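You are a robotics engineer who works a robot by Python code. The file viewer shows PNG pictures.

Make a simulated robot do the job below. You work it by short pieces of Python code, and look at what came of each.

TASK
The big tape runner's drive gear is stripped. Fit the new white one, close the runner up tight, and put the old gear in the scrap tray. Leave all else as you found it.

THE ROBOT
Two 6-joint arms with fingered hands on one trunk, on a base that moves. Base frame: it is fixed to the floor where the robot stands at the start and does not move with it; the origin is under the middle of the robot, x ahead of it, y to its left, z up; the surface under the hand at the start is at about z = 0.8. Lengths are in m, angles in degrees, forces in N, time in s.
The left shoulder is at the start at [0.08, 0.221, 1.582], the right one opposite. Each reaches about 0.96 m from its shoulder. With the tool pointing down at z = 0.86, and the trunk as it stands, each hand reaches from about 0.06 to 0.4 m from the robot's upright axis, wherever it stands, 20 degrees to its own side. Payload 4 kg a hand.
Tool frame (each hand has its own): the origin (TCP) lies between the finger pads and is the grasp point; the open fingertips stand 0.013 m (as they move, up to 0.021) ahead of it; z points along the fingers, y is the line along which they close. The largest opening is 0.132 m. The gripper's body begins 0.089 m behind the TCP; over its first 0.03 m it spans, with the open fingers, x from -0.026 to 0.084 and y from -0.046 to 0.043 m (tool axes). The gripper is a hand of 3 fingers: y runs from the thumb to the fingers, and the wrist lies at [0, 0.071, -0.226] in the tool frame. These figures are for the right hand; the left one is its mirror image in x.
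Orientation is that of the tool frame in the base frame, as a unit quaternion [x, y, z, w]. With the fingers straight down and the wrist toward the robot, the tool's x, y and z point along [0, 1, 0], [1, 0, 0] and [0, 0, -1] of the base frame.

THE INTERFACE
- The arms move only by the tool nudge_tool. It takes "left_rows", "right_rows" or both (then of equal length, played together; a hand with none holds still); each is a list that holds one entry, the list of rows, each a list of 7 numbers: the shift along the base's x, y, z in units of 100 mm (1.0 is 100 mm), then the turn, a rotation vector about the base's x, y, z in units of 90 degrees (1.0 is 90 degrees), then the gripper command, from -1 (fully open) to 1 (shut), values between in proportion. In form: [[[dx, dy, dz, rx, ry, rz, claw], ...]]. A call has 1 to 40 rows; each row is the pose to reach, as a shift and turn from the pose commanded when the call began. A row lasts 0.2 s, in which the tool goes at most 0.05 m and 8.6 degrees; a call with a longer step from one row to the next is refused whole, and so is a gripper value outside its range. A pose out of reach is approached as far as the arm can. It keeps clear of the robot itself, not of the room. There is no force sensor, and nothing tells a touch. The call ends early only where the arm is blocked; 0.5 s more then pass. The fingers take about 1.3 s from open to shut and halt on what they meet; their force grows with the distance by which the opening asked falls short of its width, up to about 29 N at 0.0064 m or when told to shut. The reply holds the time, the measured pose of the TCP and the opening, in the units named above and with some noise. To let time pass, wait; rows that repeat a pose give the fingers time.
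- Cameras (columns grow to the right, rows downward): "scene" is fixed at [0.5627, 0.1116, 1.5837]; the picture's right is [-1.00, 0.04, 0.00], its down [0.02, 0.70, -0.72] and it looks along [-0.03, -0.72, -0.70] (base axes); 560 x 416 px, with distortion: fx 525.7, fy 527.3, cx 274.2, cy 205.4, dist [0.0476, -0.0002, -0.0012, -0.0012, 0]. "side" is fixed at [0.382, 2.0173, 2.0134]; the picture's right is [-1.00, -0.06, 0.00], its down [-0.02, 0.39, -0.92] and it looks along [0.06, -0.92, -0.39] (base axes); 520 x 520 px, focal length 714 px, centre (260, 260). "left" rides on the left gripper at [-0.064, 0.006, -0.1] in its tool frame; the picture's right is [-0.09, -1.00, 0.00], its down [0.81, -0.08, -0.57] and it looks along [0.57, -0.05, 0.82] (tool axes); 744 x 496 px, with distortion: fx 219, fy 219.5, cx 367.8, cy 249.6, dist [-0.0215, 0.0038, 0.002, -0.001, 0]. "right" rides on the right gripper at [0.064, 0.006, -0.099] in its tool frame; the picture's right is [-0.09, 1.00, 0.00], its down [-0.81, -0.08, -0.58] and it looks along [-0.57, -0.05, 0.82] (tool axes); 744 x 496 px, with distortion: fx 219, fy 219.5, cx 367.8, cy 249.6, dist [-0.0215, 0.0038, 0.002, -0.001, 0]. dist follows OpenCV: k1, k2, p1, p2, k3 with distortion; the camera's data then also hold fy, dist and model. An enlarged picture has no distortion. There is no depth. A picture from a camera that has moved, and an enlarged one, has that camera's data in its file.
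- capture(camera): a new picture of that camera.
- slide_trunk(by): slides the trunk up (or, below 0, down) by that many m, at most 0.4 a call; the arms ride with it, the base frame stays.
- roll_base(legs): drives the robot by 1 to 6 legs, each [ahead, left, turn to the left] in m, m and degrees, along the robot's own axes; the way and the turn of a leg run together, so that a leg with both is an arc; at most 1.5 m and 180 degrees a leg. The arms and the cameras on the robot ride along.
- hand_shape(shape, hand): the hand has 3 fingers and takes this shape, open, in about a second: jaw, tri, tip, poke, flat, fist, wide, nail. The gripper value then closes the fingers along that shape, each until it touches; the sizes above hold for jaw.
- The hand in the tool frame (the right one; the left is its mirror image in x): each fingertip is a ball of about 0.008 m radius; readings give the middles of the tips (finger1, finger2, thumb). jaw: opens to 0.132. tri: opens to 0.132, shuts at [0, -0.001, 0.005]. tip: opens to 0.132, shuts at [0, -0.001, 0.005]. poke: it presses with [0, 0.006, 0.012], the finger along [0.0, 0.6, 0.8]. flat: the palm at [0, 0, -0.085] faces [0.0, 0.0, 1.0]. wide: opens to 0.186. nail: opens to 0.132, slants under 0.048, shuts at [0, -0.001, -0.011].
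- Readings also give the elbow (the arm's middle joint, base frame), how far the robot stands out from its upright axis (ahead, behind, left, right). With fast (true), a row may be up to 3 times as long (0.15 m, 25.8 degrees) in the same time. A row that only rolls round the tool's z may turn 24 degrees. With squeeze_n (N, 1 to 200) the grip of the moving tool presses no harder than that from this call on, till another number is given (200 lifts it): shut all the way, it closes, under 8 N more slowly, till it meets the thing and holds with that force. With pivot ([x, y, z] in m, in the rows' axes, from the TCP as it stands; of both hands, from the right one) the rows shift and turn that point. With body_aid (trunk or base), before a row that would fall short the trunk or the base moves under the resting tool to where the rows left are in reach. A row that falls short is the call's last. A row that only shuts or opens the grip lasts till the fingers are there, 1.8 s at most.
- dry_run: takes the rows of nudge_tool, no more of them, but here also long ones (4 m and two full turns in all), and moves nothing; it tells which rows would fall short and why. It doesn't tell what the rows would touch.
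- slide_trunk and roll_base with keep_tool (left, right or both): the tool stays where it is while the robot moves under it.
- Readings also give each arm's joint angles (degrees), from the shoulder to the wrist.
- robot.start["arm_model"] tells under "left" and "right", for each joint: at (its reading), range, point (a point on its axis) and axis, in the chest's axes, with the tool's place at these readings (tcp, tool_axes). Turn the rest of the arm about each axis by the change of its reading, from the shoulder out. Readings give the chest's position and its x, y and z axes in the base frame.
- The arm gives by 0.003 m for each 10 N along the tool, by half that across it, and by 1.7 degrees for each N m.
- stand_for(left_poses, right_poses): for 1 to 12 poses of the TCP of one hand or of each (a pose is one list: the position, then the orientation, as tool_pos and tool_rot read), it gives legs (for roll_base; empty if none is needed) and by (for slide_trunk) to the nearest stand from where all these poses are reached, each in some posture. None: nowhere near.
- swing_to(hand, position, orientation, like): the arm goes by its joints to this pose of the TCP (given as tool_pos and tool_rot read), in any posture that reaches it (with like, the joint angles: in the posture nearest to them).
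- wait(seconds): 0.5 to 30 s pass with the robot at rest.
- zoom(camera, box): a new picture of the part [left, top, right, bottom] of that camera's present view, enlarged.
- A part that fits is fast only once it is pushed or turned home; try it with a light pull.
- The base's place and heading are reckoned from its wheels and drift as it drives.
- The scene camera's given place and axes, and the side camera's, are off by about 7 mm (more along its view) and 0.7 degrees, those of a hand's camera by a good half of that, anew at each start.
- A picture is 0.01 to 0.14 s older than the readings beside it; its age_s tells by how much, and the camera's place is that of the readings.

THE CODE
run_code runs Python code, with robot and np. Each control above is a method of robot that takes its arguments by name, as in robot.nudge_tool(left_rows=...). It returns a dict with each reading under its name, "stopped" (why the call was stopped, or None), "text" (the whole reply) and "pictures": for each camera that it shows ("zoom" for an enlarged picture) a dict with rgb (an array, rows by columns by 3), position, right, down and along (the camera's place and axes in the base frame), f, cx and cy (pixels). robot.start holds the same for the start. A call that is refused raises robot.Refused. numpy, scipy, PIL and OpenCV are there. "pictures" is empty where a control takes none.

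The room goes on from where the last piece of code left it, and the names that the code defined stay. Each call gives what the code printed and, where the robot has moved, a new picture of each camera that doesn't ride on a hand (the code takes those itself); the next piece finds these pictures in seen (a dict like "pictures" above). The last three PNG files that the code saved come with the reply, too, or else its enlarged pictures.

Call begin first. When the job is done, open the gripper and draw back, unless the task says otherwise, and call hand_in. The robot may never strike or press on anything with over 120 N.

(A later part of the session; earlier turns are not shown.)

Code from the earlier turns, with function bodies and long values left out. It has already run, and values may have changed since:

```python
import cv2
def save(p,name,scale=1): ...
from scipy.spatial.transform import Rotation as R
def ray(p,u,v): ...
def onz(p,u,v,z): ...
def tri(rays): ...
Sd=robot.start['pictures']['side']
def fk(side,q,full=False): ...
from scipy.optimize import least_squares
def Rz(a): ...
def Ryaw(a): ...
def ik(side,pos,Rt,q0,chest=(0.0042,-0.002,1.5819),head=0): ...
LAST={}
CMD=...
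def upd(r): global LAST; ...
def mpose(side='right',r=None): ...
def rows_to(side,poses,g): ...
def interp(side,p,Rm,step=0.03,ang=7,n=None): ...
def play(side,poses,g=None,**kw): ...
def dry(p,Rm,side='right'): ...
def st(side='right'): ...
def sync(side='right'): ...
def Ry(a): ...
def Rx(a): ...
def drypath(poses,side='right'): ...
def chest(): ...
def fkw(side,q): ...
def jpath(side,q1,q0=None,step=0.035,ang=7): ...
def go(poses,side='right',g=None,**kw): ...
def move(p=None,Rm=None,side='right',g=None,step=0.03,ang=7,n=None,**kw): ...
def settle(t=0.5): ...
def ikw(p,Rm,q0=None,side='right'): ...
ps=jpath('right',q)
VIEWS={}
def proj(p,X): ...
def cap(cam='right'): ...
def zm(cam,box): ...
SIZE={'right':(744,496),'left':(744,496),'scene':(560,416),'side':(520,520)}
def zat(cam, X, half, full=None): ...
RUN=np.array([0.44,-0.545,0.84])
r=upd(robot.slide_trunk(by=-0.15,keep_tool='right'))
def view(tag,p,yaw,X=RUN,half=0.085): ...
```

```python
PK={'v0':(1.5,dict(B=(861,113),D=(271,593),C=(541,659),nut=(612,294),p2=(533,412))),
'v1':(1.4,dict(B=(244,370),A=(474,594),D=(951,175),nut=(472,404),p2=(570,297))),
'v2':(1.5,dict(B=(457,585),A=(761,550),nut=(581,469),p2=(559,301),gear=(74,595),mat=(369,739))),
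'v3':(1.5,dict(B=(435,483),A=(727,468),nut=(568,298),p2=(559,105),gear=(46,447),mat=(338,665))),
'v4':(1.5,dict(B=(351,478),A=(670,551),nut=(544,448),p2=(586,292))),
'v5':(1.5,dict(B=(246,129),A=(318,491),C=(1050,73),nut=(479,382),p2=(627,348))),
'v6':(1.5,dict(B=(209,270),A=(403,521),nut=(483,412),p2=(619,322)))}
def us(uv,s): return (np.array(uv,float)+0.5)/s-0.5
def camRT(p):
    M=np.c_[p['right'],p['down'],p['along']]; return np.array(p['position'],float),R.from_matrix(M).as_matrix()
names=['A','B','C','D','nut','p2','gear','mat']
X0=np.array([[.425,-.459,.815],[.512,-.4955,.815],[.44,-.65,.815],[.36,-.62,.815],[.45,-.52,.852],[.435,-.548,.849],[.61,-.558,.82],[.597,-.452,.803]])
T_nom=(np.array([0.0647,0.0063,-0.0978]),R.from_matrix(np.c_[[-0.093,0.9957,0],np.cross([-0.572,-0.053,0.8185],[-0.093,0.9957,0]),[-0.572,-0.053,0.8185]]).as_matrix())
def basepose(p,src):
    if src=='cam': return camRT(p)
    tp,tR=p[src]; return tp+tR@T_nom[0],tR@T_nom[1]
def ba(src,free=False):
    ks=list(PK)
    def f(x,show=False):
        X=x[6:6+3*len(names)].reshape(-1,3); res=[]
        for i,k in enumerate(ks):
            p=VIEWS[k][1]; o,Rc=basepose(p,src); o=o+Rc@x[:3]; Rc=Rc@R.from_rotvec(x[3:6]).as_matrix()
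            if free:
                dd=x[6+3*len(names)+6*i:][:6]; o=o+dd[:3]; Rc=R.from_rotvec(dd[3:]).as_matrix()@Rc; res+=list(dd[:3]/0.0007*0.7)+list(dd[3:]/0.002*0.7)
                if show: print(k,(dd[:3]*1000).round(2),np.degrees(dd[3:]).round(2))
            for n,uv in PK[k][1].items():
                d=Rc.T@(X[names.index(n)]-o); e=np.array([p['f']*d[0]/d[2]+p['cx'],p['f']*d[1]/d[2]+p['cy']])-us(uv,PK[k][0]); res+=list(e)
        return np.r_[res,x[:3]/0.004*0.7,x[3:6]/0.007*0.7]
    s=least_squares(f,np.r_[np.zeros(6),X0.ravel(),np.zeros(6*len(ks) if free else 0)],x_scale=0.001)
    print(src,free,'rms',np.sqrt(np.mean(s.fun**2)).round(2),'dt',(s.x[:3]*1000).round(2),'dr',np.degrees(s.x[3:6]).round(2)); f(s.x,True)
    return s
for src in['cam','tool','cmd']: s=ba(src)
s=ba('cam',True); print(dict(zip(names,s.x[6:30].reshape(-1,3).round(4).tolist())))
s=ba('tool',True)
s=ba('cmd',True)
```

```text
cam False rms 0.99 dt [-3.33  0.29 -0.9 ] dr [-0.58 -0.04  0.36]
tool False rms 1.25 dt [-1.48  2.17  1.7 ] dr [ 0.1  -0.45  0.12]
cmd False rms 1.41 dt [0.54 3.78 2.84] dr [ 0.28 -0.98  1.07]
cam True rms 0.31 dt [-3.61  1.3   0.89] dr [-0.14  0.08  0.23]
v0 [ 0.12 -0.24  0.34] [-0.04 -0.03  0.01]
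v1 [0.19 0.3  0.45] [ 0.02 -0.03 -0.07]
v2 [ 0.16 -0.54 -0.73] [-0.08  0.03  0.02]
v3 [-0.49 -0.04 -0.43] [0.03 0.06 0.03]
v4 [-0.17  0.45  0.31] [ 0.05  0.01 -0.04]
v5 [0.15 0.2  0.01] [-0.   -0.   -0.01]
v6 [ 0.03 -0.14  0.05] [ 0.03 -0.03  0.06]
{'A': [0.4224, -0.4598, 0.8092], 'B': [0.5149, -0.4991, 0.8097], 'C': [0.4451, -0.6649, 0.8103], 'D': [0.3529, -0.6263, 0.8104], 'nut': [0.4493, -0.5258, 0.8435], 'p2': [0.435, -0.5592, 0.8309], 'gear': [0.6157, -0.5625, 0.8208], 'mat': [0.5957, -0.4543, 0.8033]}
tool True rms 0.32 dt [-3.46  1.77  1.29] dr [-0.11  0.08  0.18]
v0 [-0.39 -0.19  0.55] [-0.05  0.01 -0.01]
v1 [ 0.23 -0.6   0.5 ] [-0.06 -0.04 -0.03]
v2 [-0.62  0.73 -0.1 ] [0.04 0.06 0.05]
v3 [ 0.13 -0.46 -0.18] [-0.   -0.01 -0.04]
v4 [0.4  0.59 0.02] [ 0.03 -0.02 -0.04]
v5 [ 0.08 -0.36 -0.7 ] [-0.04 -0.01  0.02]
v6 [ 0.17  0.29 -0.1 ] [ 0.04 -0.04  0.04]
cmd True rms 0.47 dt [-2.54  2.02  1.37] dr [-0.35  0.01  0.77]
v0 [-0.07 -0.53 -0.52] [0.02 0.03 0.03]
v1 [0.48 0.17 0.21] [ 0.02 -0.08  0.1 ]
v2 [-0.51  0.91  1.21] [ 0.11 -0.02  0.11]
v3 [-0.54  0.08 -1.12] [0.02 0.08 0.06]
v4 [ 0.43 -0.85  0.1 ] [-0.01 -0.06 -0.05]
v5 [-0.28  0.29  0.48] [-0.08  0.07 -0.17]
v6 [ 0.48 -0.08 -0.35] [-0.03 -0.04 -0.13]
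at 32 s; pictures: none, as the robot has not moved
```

```python
def viewR(tag,p,Rm):
    move(p,Rm); settle(); f=cap(); VIEWS[tag]=[f,zat('right',RUN,0.085,f)]
viewR('v7',[0.47,-0.56,0.92],Ryaw(-160)@Ry(20))
viewR('v8',[0.47,-0.56,0.92],Ryaw(-160)@Ry(-20))
viewR('v9',[0.50,-0.56,0.93],Ryaw(-160)@Rx(-20))
viewR('v10',[0.47,-0.56,0.93],Ryaw(-160)@Rx(18))
viewR('v11',[0.56,-0.58,0.90],Ryaw(-180))
viewR('v12',[0.53,-0.60,0.93],Ryaw(-195)@Ry(15))
from scipy.ndimage import map_coordinates,gaussian_filter
def rect(c):
    x,y,th,w,l=c[:5]; e1=np.array([np.cos(th),np.sin(th)]);e2=np.array([-np.sin(th),np.cos(th)])
    return [np.array([x,y])+e1*a*w/2+e2*b*l/2 for a,b in[(-1,1),(1,1),(1,-1),(-1,-1)]]
M0=np.array([0.4338,-0.5625,np.radians(-22.8),0.1003,0.1803,0.81, 0.605,-0.637,np.radians(-23),0.16,0.33,0.803, 0.80])
def lines(M):
    L={}
    for b,c in (('n',M[:6]),('m',M[6:12])):
        P=rect(c)
        for i in range(4):
            for lv,z in(('t',c[5]),('b',M[12])):
                L[(b,i,lv)]=(np.r_[P[i],z],np.r_[P[(i+1)%4],z],np.r_[c[:2],z])
    return L
def withpose(p,o,Rc):
    q=dict(p); q['position']=o; q['right'],q['down'],q['along']=Rc.T; return q
def undist(p,uv):
    uv=np.atleast_2d(uv).astype(float)
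    if p.get('dist') is not None:
        K=np.array([[p['f'],0,p['cx']],[0,p['fy'],p['cy']],[0,0,1]])
        xy=cv2.undistortPointsIter(uv[:,None],K,np.array(p['dist'],float),None,None,(3,30,1e-9))[:,0]
    else: xy=(uv-[p['cx'],p['cy']])/p['f']
    return np.c_[xy,np.ones(len(xy))]
def edgepts(p,o,Rc,M,rng=5,only='nm'):
    q=withpose(p,o,Rc); im=p['rgb'].astype(float); H,W=im.shape[:2]; out=[]
    lum=im.sum(2); ch=(im[...,0]-im[...,2])/(lum+10)
    for key,(a,b,c) in lines(M).items():
        if key[0] not in only: continue
        mid=(a+b)/2; n=mid-c; n/=np.linalg.norm(n); vis=np.dot(o-mid,n)>0
        if vis!=(key[2]=='b'): continue
        N=int(np.linalg.norm(b-a)/0.003); P=a+(b-a)*np.linspace(0.03,0.97,N)[:,None]
        d=(P-o)@Rc; P=P[(d[:,2]>0.03)&(np.hypot(d[:,0],d[:,1])<1.8*d[:,2])]
        if len(P)==0: continue
        uv=proj(q,P); t=proj(q,P+(b-a)*1e-3)-uv; t/=np.linalg.norm(t,axis=1)[:,None]; nn=np.c_[-t[:,1],t[:,0]]
        nn*=np.sign(((proj(q,P+n*1e-3)-uv)*nn).sum(1))[:,None]
        s=np.arange(-rng-4,rng+4.01,0.25); pts=[]
        for u,k,tt in zip(uv,nn,t):
            if not(rng+5<u[0]<W-rng-6 and rng+5<u[1]<H-rng-6): continue
            pl=0;pc=0
            for j in(-1,0,1):
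                xy=u+s[:,None]*k+j*tt; pl=pl+map_coordinates(lum,[xy[:,1],xy[:,0]],order=1)/3; pc=pc+map_coordinates(ch,[xy[:,1],xy[:,0]],order=1)/3
            g=np.gradient(gaussian_filter(pl,2)); g[:14]=0; g[-14:]=0; i=g.argmax()
            if i<=14 or i>=len(s)-15: continue
            if not(pc[i+8:i+14].mean()>0.035 and pl[i+8:i+14].mean()-pl[i-13:i-7].mean()>110 and pc[i-13:i-7].mean()<0.06): continue
            ds=0.5*(g[i-1]-g[i+1])/(g[i-1]-2*g[i]+g[i+1]); pts.append(u+(s[i]+ds*0.25)*k)
        if len(pts)>=3: out.append((key,np.array(pts),undist(p,np.array(pts))))
    return out
def edgeres(p,o,Rc,M,E):
    L=lines(M); res=[]
    for key,uv,xn in E:
        a,b,c=L[key]; n=Rc.T@np.cross(a-o,b-o); res.append(xn@n/np.hypot(n[0],n[1])*p['f'])
    return np.concatenate(res) if res else np.zeros(0)
def avgpose(p):
    o1,R1=basepose(p,'cam');o2,R2=basepose(p,'tool'); return (o1+o2)/2,R.from_matrix([R1,R2]).mean().as_matrix()
HE=np.r_[-0.0035,0.0015,0.001,np.radians([-0.13,0.08,0.2])]
def corr(p,he=None):
    he=HE if he is None else he
    o,Rc=avgpose(p); return o+Rc@he[:3],Rc@R.from_rotvec(he[3:]).as_matrix()
def drawE(p,E,name,sc=1.5):
    im=cv2.resize(p['rgb'],None,fx=sc,fy=sc,interpolation=cv2.INTER_CUBIC)
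    for key,uv,xn in E:
        for u in uv: cv2.circle(im,tuple(int(round(a)) for a in (u+.5)*sc-.5),1,(255,0,0) if key[2]=='t' else (0,255,0),-1)
    save(im,name)
for k,n in zip(['v7','v11','v12'],'abc'):
    p=VIEWS[k][0]; E=edgepts(p,*corr(p),M0,8); drawE(p,E,n+'.png'); print(k,[(e[0],len(e[1]),edgeres(p,*corr(p),M0,[e]).mean().round(1)) for e in E])
```

```text
v7 [(('n', 0, 't'), 33, np.float64(0.1)), (('n', 1, 't'), 16, np.float64(-2.4)), (('n', 2, 't'), 33, np.float64(0.0)), (('n', 3, 't'), 58, np.float64(0.7)), (('m', 0, 't'), 40, np.float64(-0.7)), (('m', 1, 't'), 65, np.float64(-4.4)), (('m', 3, 'b'), 86, np.float64(1.7))]
v11 [(('n', 0, 't'), 33, np.float64(0.9)), (('n', 1, 'b'), 38, np.float64(-1.4)), (('n', 2, 't'), 33, np.float64(-2.6)), (('n', 3, 't'), 31, np.float64(0.5)), (('m', 0, 't'), 38, np.float64(0.3)), (('m', 1, 't'), 66, np.float64(-6.3)), (('m', 3, 't'), 71, np.float64(2.6))]
v12 [(('n', 0, 't'), 33, np.float64(1.0)), (('n', 1, 'b'), 19, np.float64(-0.8)), (('n', 2, 't'), 33, np.float64(-1.5)), (('n', 3, 't'), 24, np.float64(0.6)), (('m', 0, 't'), 50, np.float64(0.0)), (('m', 1, 't'), 72, np.float64(-4.8)), (('m', 3, 'b'), 93, np.float64(1.9))]
at 44 s; pictures: scene, side, a.png, b.png, c.png
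```

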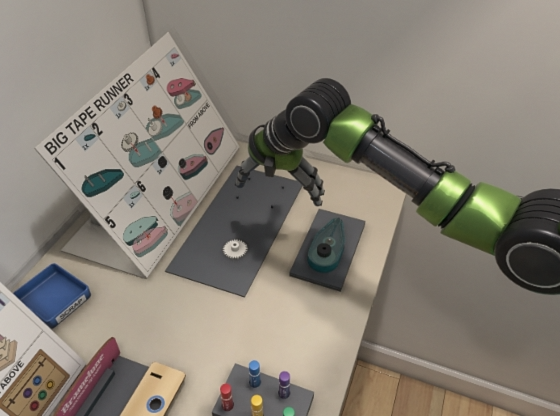

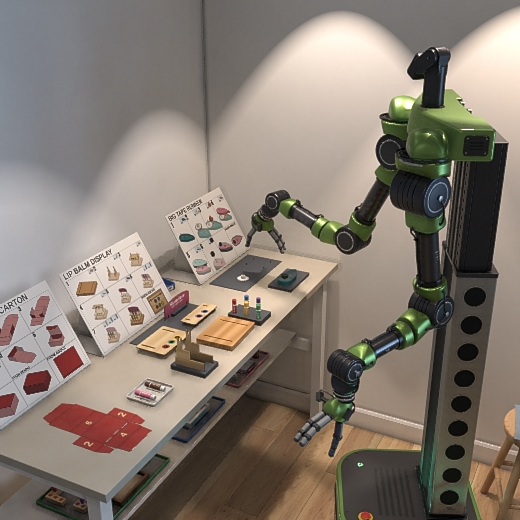

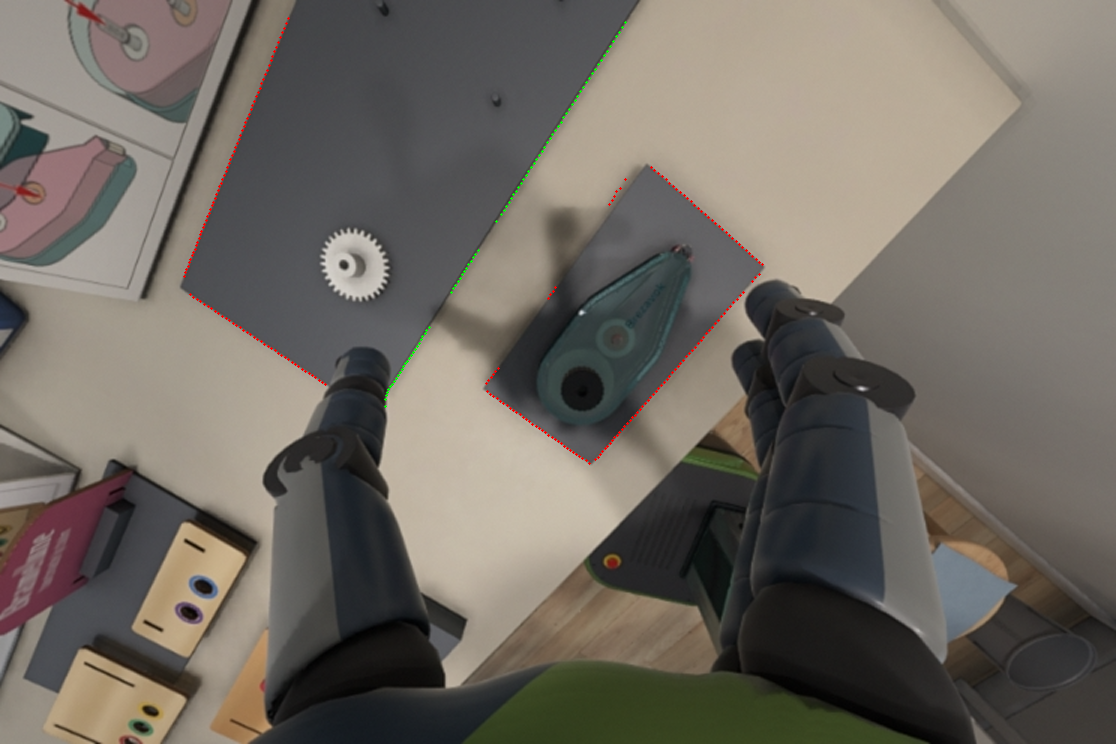

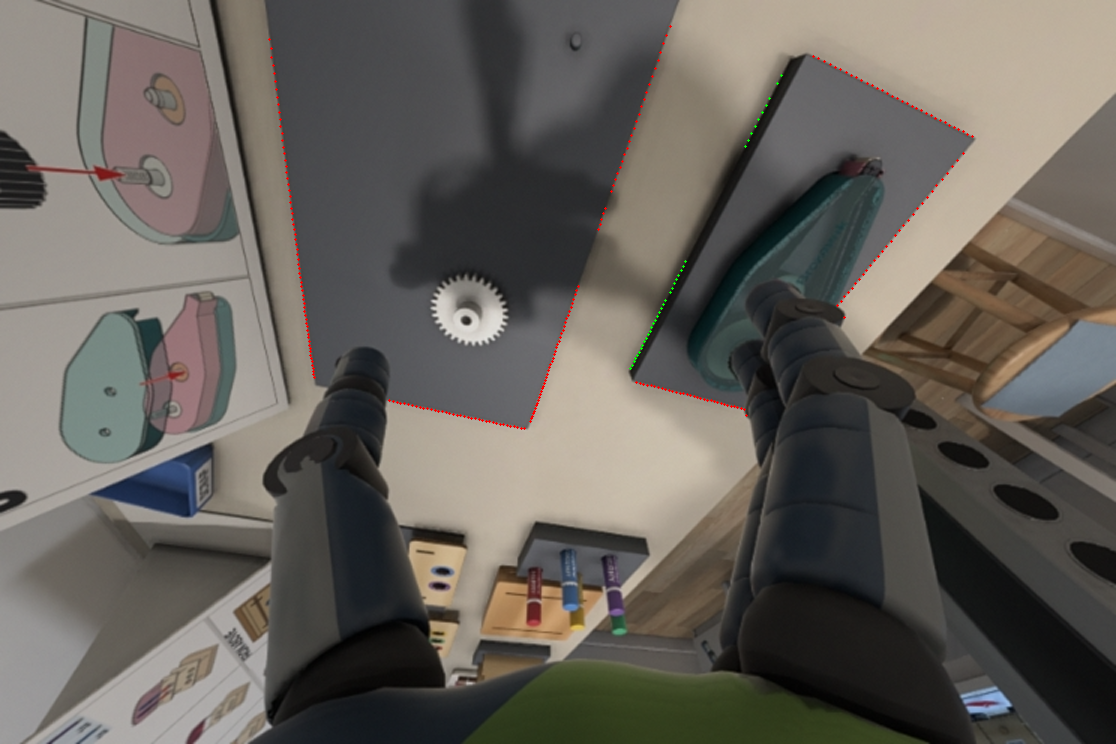

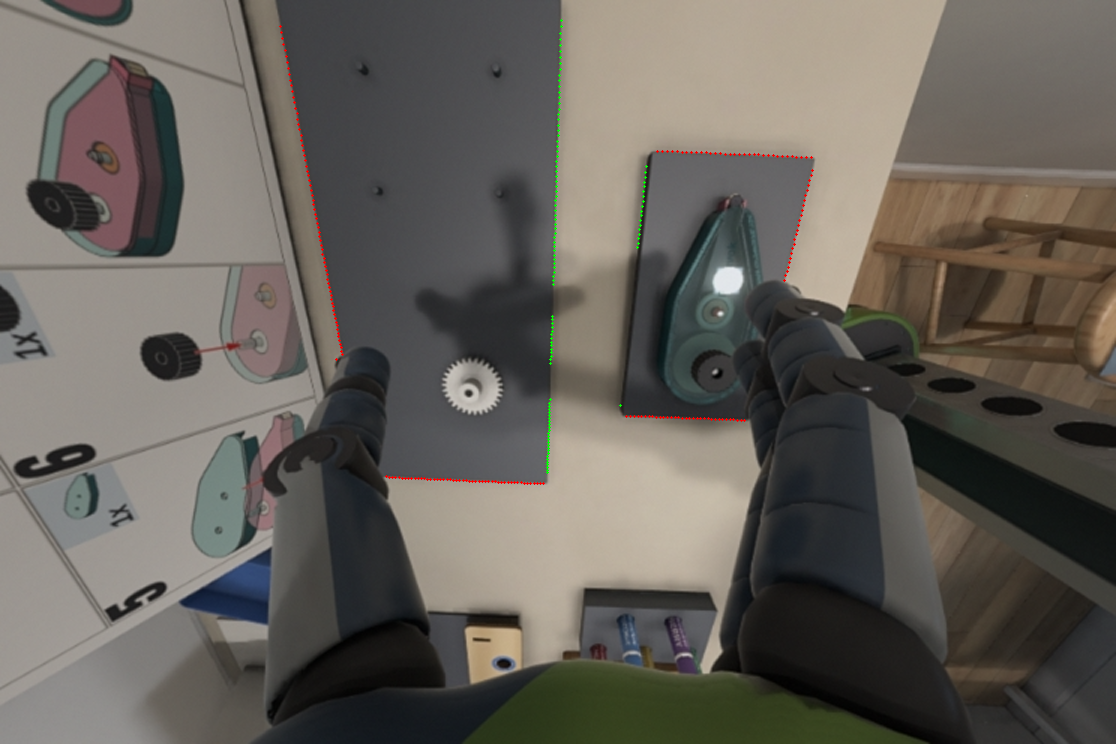

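```python
ks=list(VIEWS); MM=M0.copy(); D=np.zeros((len(ks),6)); XP=np.array([[0.4493,-0.5258,0.8435],[0.435,-0.5592,0.8309],[0.6157,-0.5625,0.8208]]); pn=['nut','p2','gear']
AV={k:avgpose(VIEWS[k][0]) for k in ks}
def vp(k,he,d):
    o,Rc=AV[k]; return o+Rc@he[:3]+d[:3],R.from_rotvec(d[3:]).as_matrix()@Rc@R.from_rotvec(he[3:]).as_matrix()
for it,rg in enumerate([8,3,2]):
    EE={k:[edgepts(p,*vp(k,HE,D[i]),MM,rg*(1 if j==0 else 2)) for j,p in enumerate(VIEWS[k])] for i,k in enumerate(ks)}
    def f(x):
        he=x[:6];M=x[6:19];X=x[19:28].reshape(3,3);Dd=x[28:].reshape(-1,6);res=[]
        for i,k in enumerate(ks):
            o,Rc=vp(k,he,Dd[i])
            for j,p in enumerate(VIEWS[k]):
                e=edgeres(p,o,Rc,M,EE[k][j])/(0.25 if j==0 else 0.5); res.append(0.4*np.sign(e)*np.sqrt(2*np.log1p(e*e/2)))
            if k in PK:
                p=VIEWS[k][1]
                for n,uv in PK[k][1].items():
                    if n in pn:
                        d=Rc.T@(X[pn.index(n)]-o); res.append((np.array([p['f']*d[0]/d[2]+p['cx'],p['f']*d[1]/d[2]+p['cy']])-us(uv,PK[k][0]))/0.7)
            res.append(Dd[i,:3]/0.0005); res.append(Dd[i,3:]/0.001)
        res+= [he[:3]/0.003,he[3:]/0.006,(M-M0)/0.02]
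        return np.concatenate(res)
    s=least_squares(f,np.r_[HE,MM,XP.ravel(),D.ravel()],x_scale=0.001,max_nfev=15)
    HE=s.x[:6];MM=s.x[6:19];XP=s.x[19:28].reshape(3,3);D=s.x[28:].reshape(-1,6)
    print('HE',(HE[:3]*1000).round(2),np.degrees(HE[3:]).round(3)); print(MM.round(4),np.degrees(MM[[2,8]])); print(XP.round(4))
for i,k in enumerate(ks):
    o,Rc=vp(k,HE,D[i]); print(k,(D[i,:3]*1000).round(2),np.degrees(D[i,3:]).round(2),[np.median(np.abs(edgeres(p,o,Rc,MM,EE[k][j]))).round(2) for j,p in enumerate(VIEWS[k])])
cov=np.linalg.inv(s.jac.T@s.jac); print((np.sqrt(np.diag(cov))[:28]*1000).round(2))
```

```text
HE [-3.07  2.55 -0.42] [-0.048 -0.045  0.462]
[ 0.4337 -0.5629 -0.4041  0.1005  0.1806  0.8115  0.6088 -0.6377 -0.404
  0.1644  0.3306  0.8029  0.8003] [-23.15598984 -23.14894717]
[[ 0.4493 -0.5261  0.8455]
 [ 0.4349 -0.5594  0.8329]
 [ 0.6162 -0.5633  0.8215]]
HE [-3.08  2.55 -0.43] [-0.045 -0.046  0.463]
[ 0.4337 -0.5629 -0.4042  0.1005  0.1806  0.8115  0.6089 -0.6377 -0.404
  0.1645  0.3306  0.8029  0.8003] [-23.15825631 -23.15025021]
[[ 0.4493 -0.5261  0.8455]
 [ 0.4349 -0.5594  0.8329]
 [ 0.6162 -0.5633  0.8215]]
HE [-3.08  2.56 -0.44] [-0.045 -0.046  0.462]
[ 0.4337 -0.5629 -0.4042  0.1005  0.1806  0.8115  0.6089 -0.6377 -0.404
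  0.1645  0.3306  0.8029  0.8003] [-23.1579741  -23.14972295]
[[ 0.4493 -0.5261  0.8455]
 [ 0.4349 -0.5594  0.8329]
 [ 0.6162 -0.5633  0.8215]]
v0 [-0.27 -0.11  0.53] [-0.04  0.03 -0.  ] [np.float64(0.09), np.float64(0.35)]
v1 [0.36 0.15 0.29] [ 0.   -0.   -0.06] [np.float64(0.08), np.float64(0.18)]
v2 [-0.28  0.   -0.39] [-0.05  0.03  0.03] [np.float64(0.06), np.float64(0.17)]
v3 [ 0.38 -0.32 -0.43] [0.04 0.01 0.02] [np.float64(0.06), np.float64(0.07)]
v4 [0.28 0.59 0.05] [0.05 0.03 0.05] [np.float64(0.09), np.float64(0.23)]
v5 [ 0.11 -0.23 -0.67] [-0.01 -0.03 -0.03] [np.float64(0.09), np.float64(0.18)]
v6 [ 0.14 -0.2  -0.17] [-0.01  0.01 -0.  ] [np.float64(0.08), np.float64(0.17)]
v7 [-0.46 -0.46  0.41] [-0.04 -0.03 -0.03] [np.float64(0.06), np.float64(0.13)]
v8 [-0.21 -0.12 -0.04] [0.01 0.01 0.01] [np.float64(0.06), np.float64(0.25)]
v9 [0.15 0.42 0.08] [ 0.02 -0.01  0.01] [np.float64(0.1), np.float64(0.4)]
v10 [-0.12 -0.21 -0.01] [-0.02  0.03  0.01] [np.float64(0.06), np.float64(0.17)]
v11 [0.08 0.41 0.12] [ 0.01 -0.03  0.01] [np.float64(0.08), np.float64(0.43)]
v12 [-0.16  0.06  0.22] [-0.01 -0.02 -0.02] [np.float64(0.1), np.float64(0.41)]
[0.26 0.46 0.7  0.53 0.99 1.4  0.23 0.23 1.7  0.29 0.49 0.8  0.52 0.46
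 1.66 0.5  0.97 0.83 0.8  0.24 0.25 0.8  0.25 0.24 0.82 1.34 0.43 1.5 ]
at 44 s; pictures: none, as the robot has not moved
```

```python
TH=MM[2]; NO=np.array([MM[0],MM[1],0]); RN=Rz(np.degrees(TH))
def N2W(a): return NO+np.array(a,float)@RN.T
def W2N(X): return (np.array(X,float)-NO)@RN
def fitpose(pics,o,Rc,sp,sr,rngs=(4,2),only='nm',M=None):
    M=MM if M is None else M
    d=np.zeros(6)
    def P(d): return o+d[:3],R.from_rotvec(d[3:]).as_matrix()@Rc
    for rg in rngs:
        Es=[edgepts(p,*P(d),M,rg,only) for p in pics]
        def f(x):
            res=[]
            for p,E in zip(pics,Es):
                e=edgeres(p,*P(x),M,E)/0.25; res.append(0.4*np.sign(e)*np.sqrt(2*np.log1p(e*e/2)))
            return np.concatenate(res+[x[:3]/sp,x[3:]/sr])
        s=least_squares(f,d,x_scale=0.001); d=s.x
    sd=np.sqrt(np.diag(np.linalg.inv(s.jac.T@s.jac)))
    rr=np.concatenate([edgeres(p,*P(d),M,E) for p,E in zip(pics,Es)])
    return P(d)+(dict(d=(d[:3]*1000).round(2),dr=np.degrees(d[3:]).round(2),sd=(sd[:3]*1000).round(2),n=len(rr),med=np.median(np.abs(rr)).round(2) if len(rr) else None),)
TC=(T_nom[0]+T_nom[1]@HE[:3],T_nom[1]@R.from_rotvec(HE[3:]).as_matrix()); print('cam in tool',TC[0])
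class V: pass
def look(verbose=True):
    f=cap(); o,Rc,info=fitpose([f],*corr(f),0.0005,0.001)
    v=V(); v.o,v.R=o,Rc; v.f=withpose(f,o,Rc); v.tR=Rc@TC[1].T; v.tp=o-v.tR@TC[0]; v.cmd=f['cmd']; v.tips=f['tips']; v.info=info
    if verbose: print('tool(N) mm',(W2N(v.tp)*1000).round(2),'true-cmd(N)',((v.tp-v.cmd[0])@RN*1000).round(2),'rot',np.degrees(R.from_matrix(v.tR@v.cmd[1].T).as_rotvec()@RN).round(2),info)
    return v
def hz(v,X,half):
    return withpose(zat('right',X,half,v.f),v.o,v.R)
# scene camera
move([0.40,-0.66,0.93],Ryaw(-180)); settle(); v=look()
sf=cap('scene'); o,Rc=camRT(sf)
o1,R1,info=fitpose([sf],o,Rc,0.007,0.012,(10,5,2)); print(info)
z1=zm('scene',[280,200,385,300]); z2=zm('scene',[160,200,300,305]); z3=zm('scene',[200,155,320,245])
o1,R1,info=fitpose([sf,z1,z2,z3],o1,R1,0.007,0.012,(4,2)); print(info, o1-o)
SC=(o1,R1)
def sz(X,half,cam='scene'):
    C=SC if cam=='scene' else SD
    f=withpose(sf if cam=='scene' else Sd,*C); return withpose(zat(cam,X,half,f),*C)
def mark(p,pts,name,sc=1.5,lines_=(),gain=1.0):
    im=cv2.resize(p['rgb'],None,fx=sc,fy=sc,interpolation=cv2.INTER_CUBIC)
    if gain!=1: im=(255*(im/255.)**(1/gain)).astype(np.uint8)
    im=np.ascontiguousarray(im)
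    for X in pts:
        u=(proj(p,X)[0]+.5)*sc-.5; cv2.drawMarker(im,(int(round(u[0])),int(round(u[1]))),(255,0,0),cv2.MARKER_CROSS,9,1)
    for L in lines_:
        u=(proj(p,L)+.5)*sc-.5; cv2.polylines(im,[np.round(u*16).astype(np.int32)],False,(255,255,0),1,cv2.LINE_AA,4)
    save(im,name)
mark(sz(RUN-[0,0.01,0.01],0.06),XP,'a.png',1.8,gain=1.4)
print(W2N(XP))
```

```text
cam in tool [ 0.06315068  0.00306404 -0.09962734]
tool(N) mm [   6.07 -100.24  931.73] true-cmd(N) [-1.11  2.32  1.73] rot [-0.06  0.01 -0.97] {'d': array([ 0.01, -0.07,  0.26]), 'dr': array([ 0.01, -0.01, -0.01]), 'sd': array([0.15, 0.19, 0.15]), 'n': 391, 'med': np.float64(0.06)}
{'d': array([-0.93,  1.14,  1.11]), 'dr': array([ 0.18, -0.14,  0.05]), 'sd': array([1.63, 0.81, 1.4 ]), 'n': 485, 'med': np.float64(0.04)}
{'d': array([-0.42, -0.38,  2.33]), 'dr': array([ 0.07, -0.02,  0.05]), 'sd': array([0.43, 0.22, 0.38]), 'n': 1030, 'med': np.float64(0.16)} [-0.00134824  0.00076551  0.00344452]
[[-1.83003681e-04  3.99725886e-02  8.45499550e-01]
 [-3.14969157e-04  3.69889558e-03  8.32875575e-01]
 [ 1.67920756e-01  7.13424650e-02  8.21538342e-01]]
at 47 s; pictures: scene, side, a.png
```

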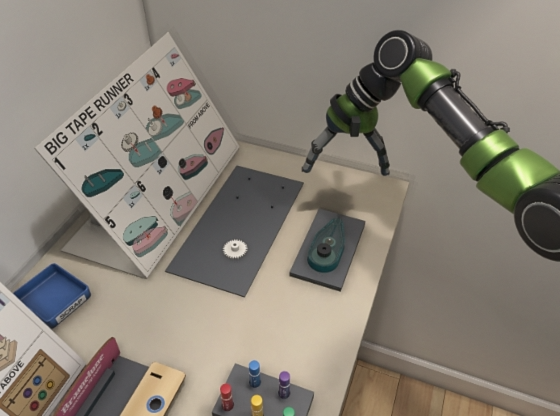

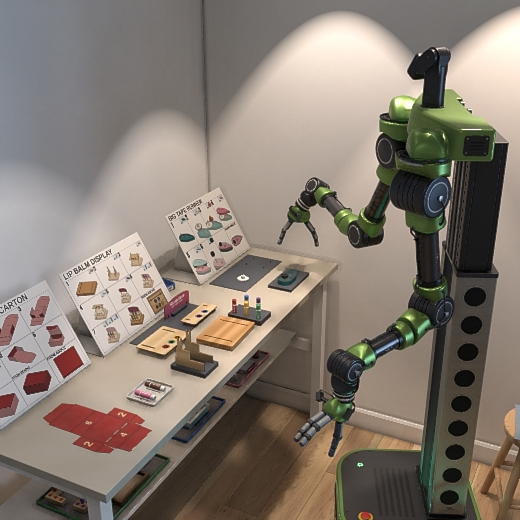

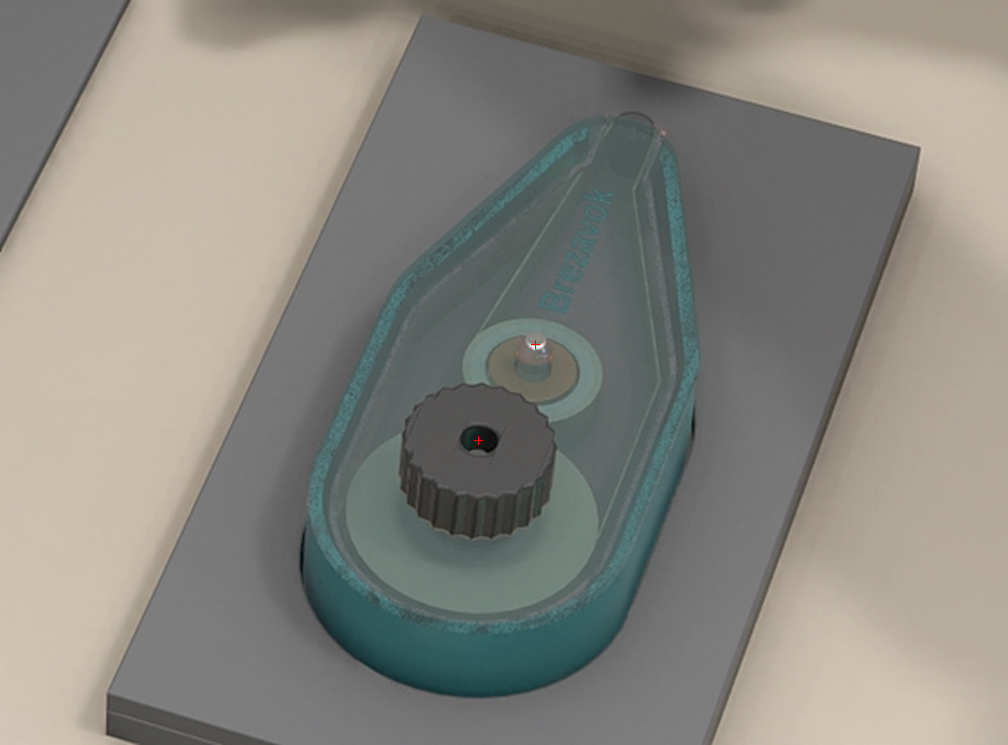

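```python
def resync(v): CMD['right']['p']=v.tp.copy(); CMD['right']['R']=v.tR.copy()
resync(v)
YN=np.degrees(TH)  # yaw at which tool y is along +e1
move(N2W([0.03,-0.03,0.93]),Ryaw(-150))
for tilt in(30,-30):
    Rm=Ryaw(-150)@Ry(tilt); print(tilt,(Rm@TC[0])@RN, dry(N2W([0.06,-0.04,0.89]),Rm))
```

```text
30 [ 0.00206533 -0.00537608  0.11785514] every row is in reach
right fingertips at the last pose, as now bent (base frame): [[0.416, -0.673, 0.892], [0.406, -0.655, 0.88], [0.54, -0.589, 0.887]]
-30 [ 0.08179627 -0.06511371  0.05470447] right hand would fall short: row 4 (row 4: the arm is stretched; short by 0.009 m and 5.0 degrees; the last pose is in reach with the trunk moved by -0.1 m; with body_aid the robot looks for a place from which the rows are in reach)
right fingertips at the last pose, as now bent (base frame): [[0.414, -0.669, 0.88], [0.403, -0.651, 0.892], [0.538, -0.585, 0.887]]
at 48 s; pictures: scene, side
```

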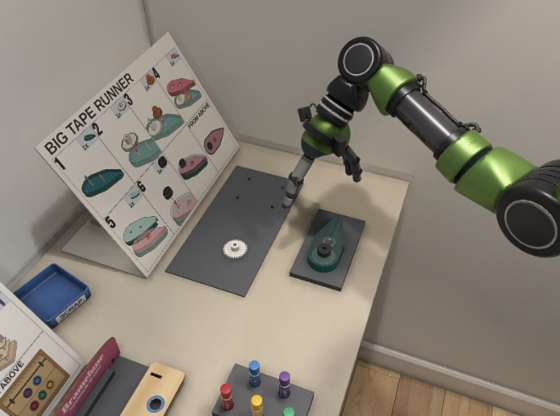

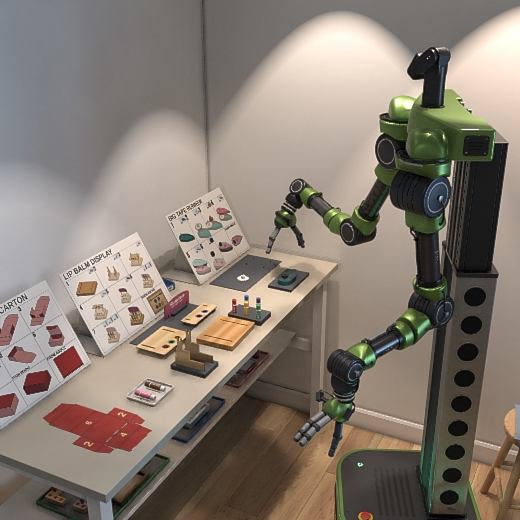

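```python
move(N2W([0.035,-0.03,0.89]),Ryaw(-150)@Ry(-28)); settle(); v=look(); 
za=hz(v,N2W([0.0,0.0,0.825]),0.05); mark(za,XP[:2],'a.png',1.6,gain=1.8)
zb=hz(v,N2W([0.0,-0.045,0.82]),0.025); mark(zb,[],'b.png',1.6,gain=1.8)
zc=sz(XP[2]-[0,0,0.008],0.03); mark(zc,XP[2:],'c.png',1.8)
v13=v
```

```text
tool(N) mm [ 37.68 -30.99 888.92] true-cmd(N) [ 2.68 -0.99 -1.08] rot [0.14 0.06 0.21] {'d': array([ 0.3 ,  0.05, -0.45]), 'dr': array([-0.03,  0.01, -0.02]), 'sd': array([0.18, 0.31, 0.19]), 'n': 222, 'med': np.float64(0.06)}
at 50 s; pictures: scene, side, a.png, b.png, c.png
```

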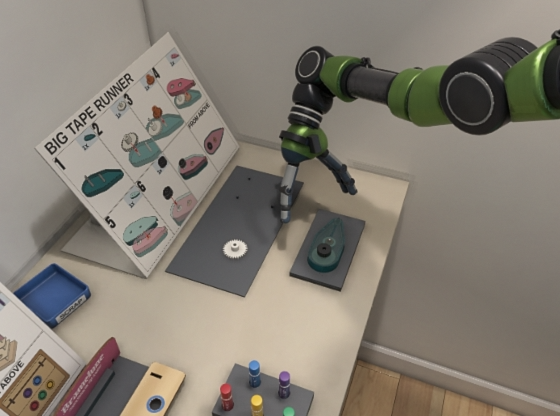

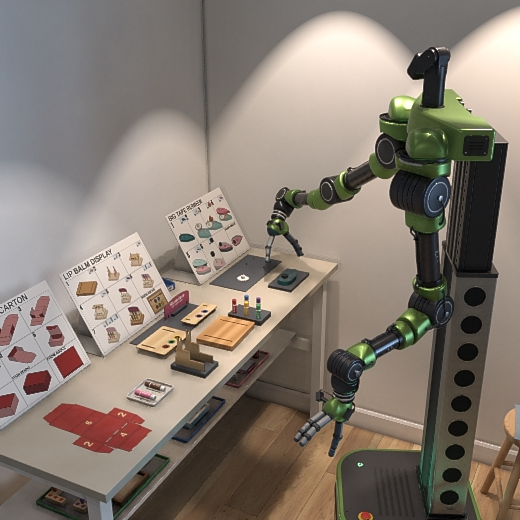

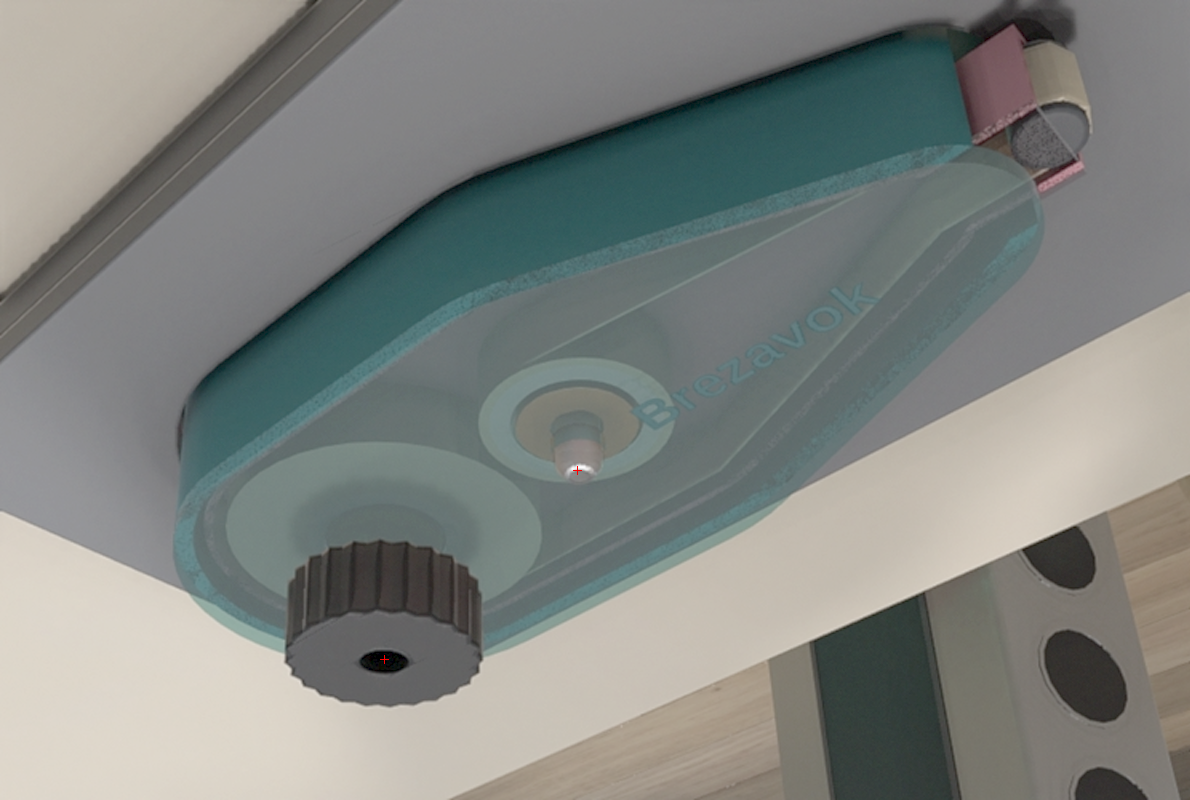

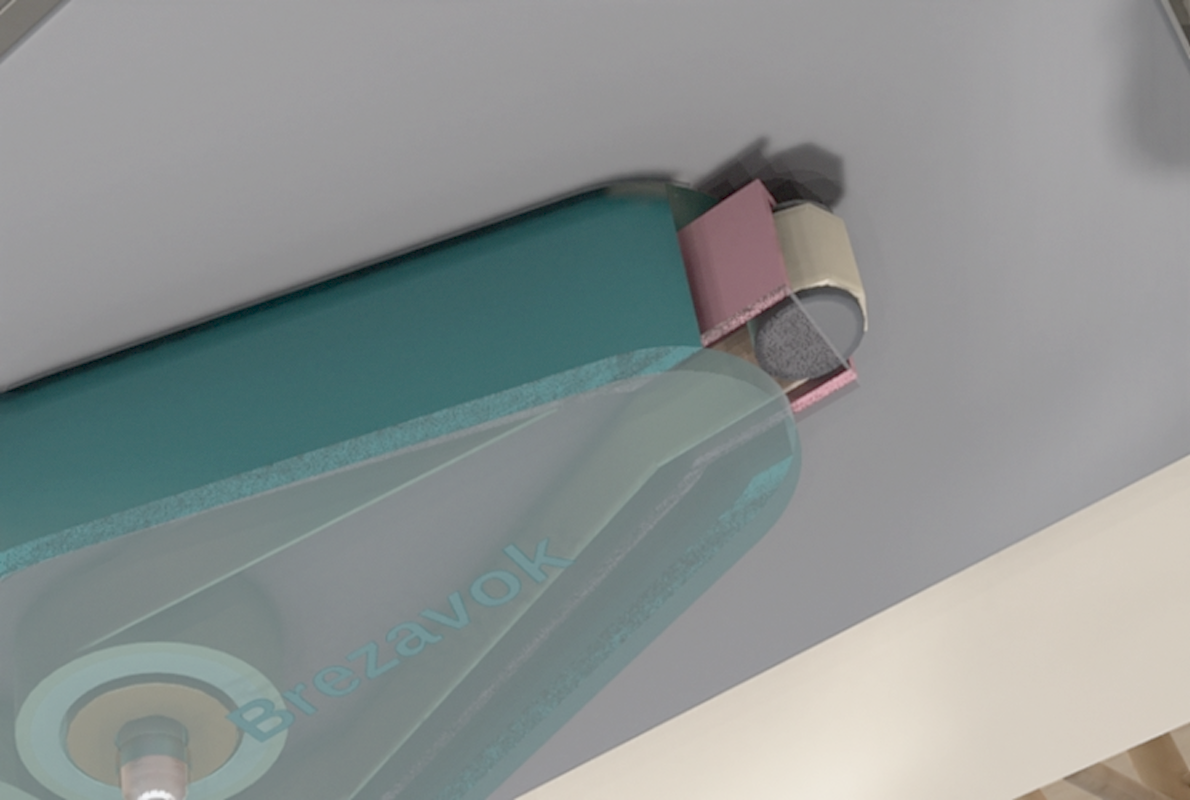

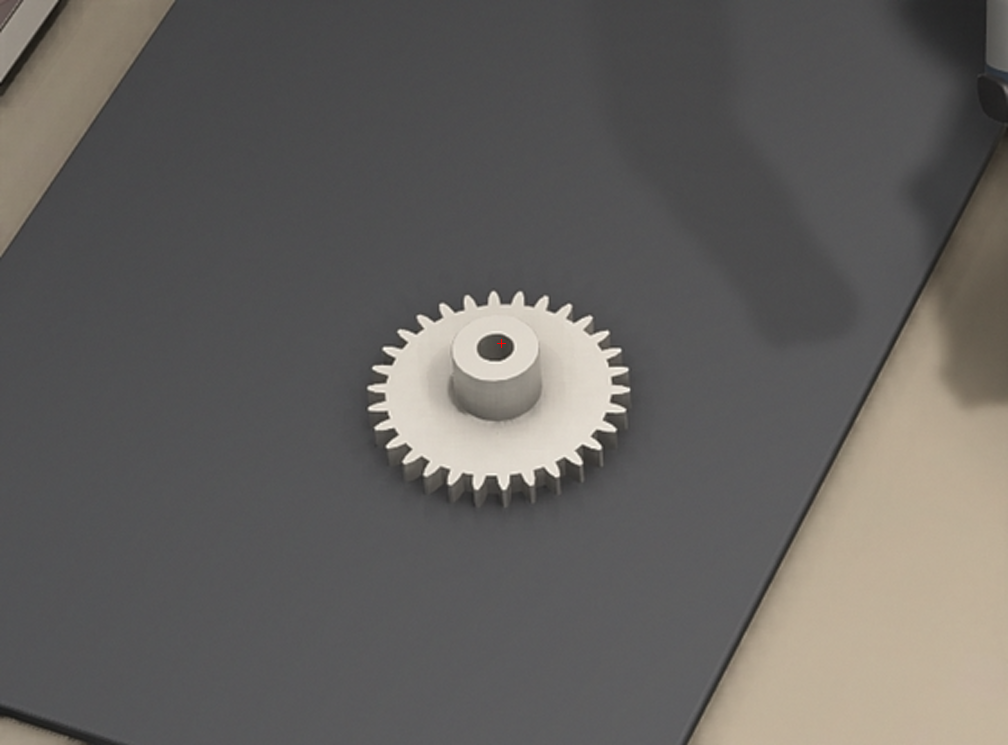

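```python
def ortho(p,z,c=(0,0),half=(0.045,0.08),res=0.0002,gain=1.5,grid=0.01):
    xs=np.arange(-half[0],half[0],res)+c[0]; ys=(np.arange(-half[1],half[1],res))[::-1]+c[1]
    Xg,Yg=np.meshgrid(xs,ys); P=N2W(np.c_[Xg.ravel(),Yg.ravel(),np.full(Xg.size,z)]); uv=proj(p,P).astype(np.float32)
    im=cv2.remap(p['rgb'],uv[:,0].reshape(Xg.shape),uv[:,1].reshape(Xg.shape),cv2.INTER_CUBIC)
    im=np.ascontiguousarray((255*(im/255.)**(1/gain)).astype(np.uint8))
    if grid:
        for gx in np.arange(np.ceil(xs[0]/grid),xs[-1]/grid)*grid:
            for gy in np.arange(np.ceil(ys[-1]/grid),ys[0]/grid)*grid:
                cv2.drawMarker(im,(int(round((gx-xs[0])/res)),int(round((ys[0]-gy)/res))),(255,0,0),cv2.MARKER_CROSS,5,1)
            cv2.putText(im,f'{gx*1000:.0f}',(int((gx-xs[0])/res)-8,10),0,0.35,(255,255,0),1)
        for gy in np.arange(np.ceil(ys[-1]/grid),ys[0]/grid)*grid: cv2.putText(im,f'{gy*1000:.0f}',(0,int((ys[0]-gy)/res)+4),0,0.35,(255,255,0),1)
    return im
def VV(k,j=1): return withpose(VIEWS[k][j],*vp(k,HE,D[ks.index(k)]))
save(np.hstack([ortho(VV('v1'),0.829),ortho(za,0.829),ortho(sz(RUN-[0,0.01,0.01],0.06),0.829)]),'a.png')
def rp(p,uv,sc): return ray(p,*us(uv,sc))
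def circ(c,r,z,n=60): 
    a=np.linspace(0,2*np.pi,n); return N2W(np.c_[c[0]+r*np.cos(a),c[1]+r*np.sin(a),np.full(n,z)])
g=W2N(XP[2])
mark(zc,[],'b.png',1.8,[circ(g,0.008,0.8215),circ(g,0.0034,0.8215),circ(g,0.008,0.809),circ(g,0.0245,0.809),circ(g,0.0245,0.803)])
n=W2N(XP[0])
mark(za,[],'c.png',1.6,[circ(n,0.0125,0.8455),circ(n,0.003,0.8455),circ(n,0.0125,0.8335)],gain=1.8)
```

```text
at 50 s; pictures: a.png, b.png, c.png
```

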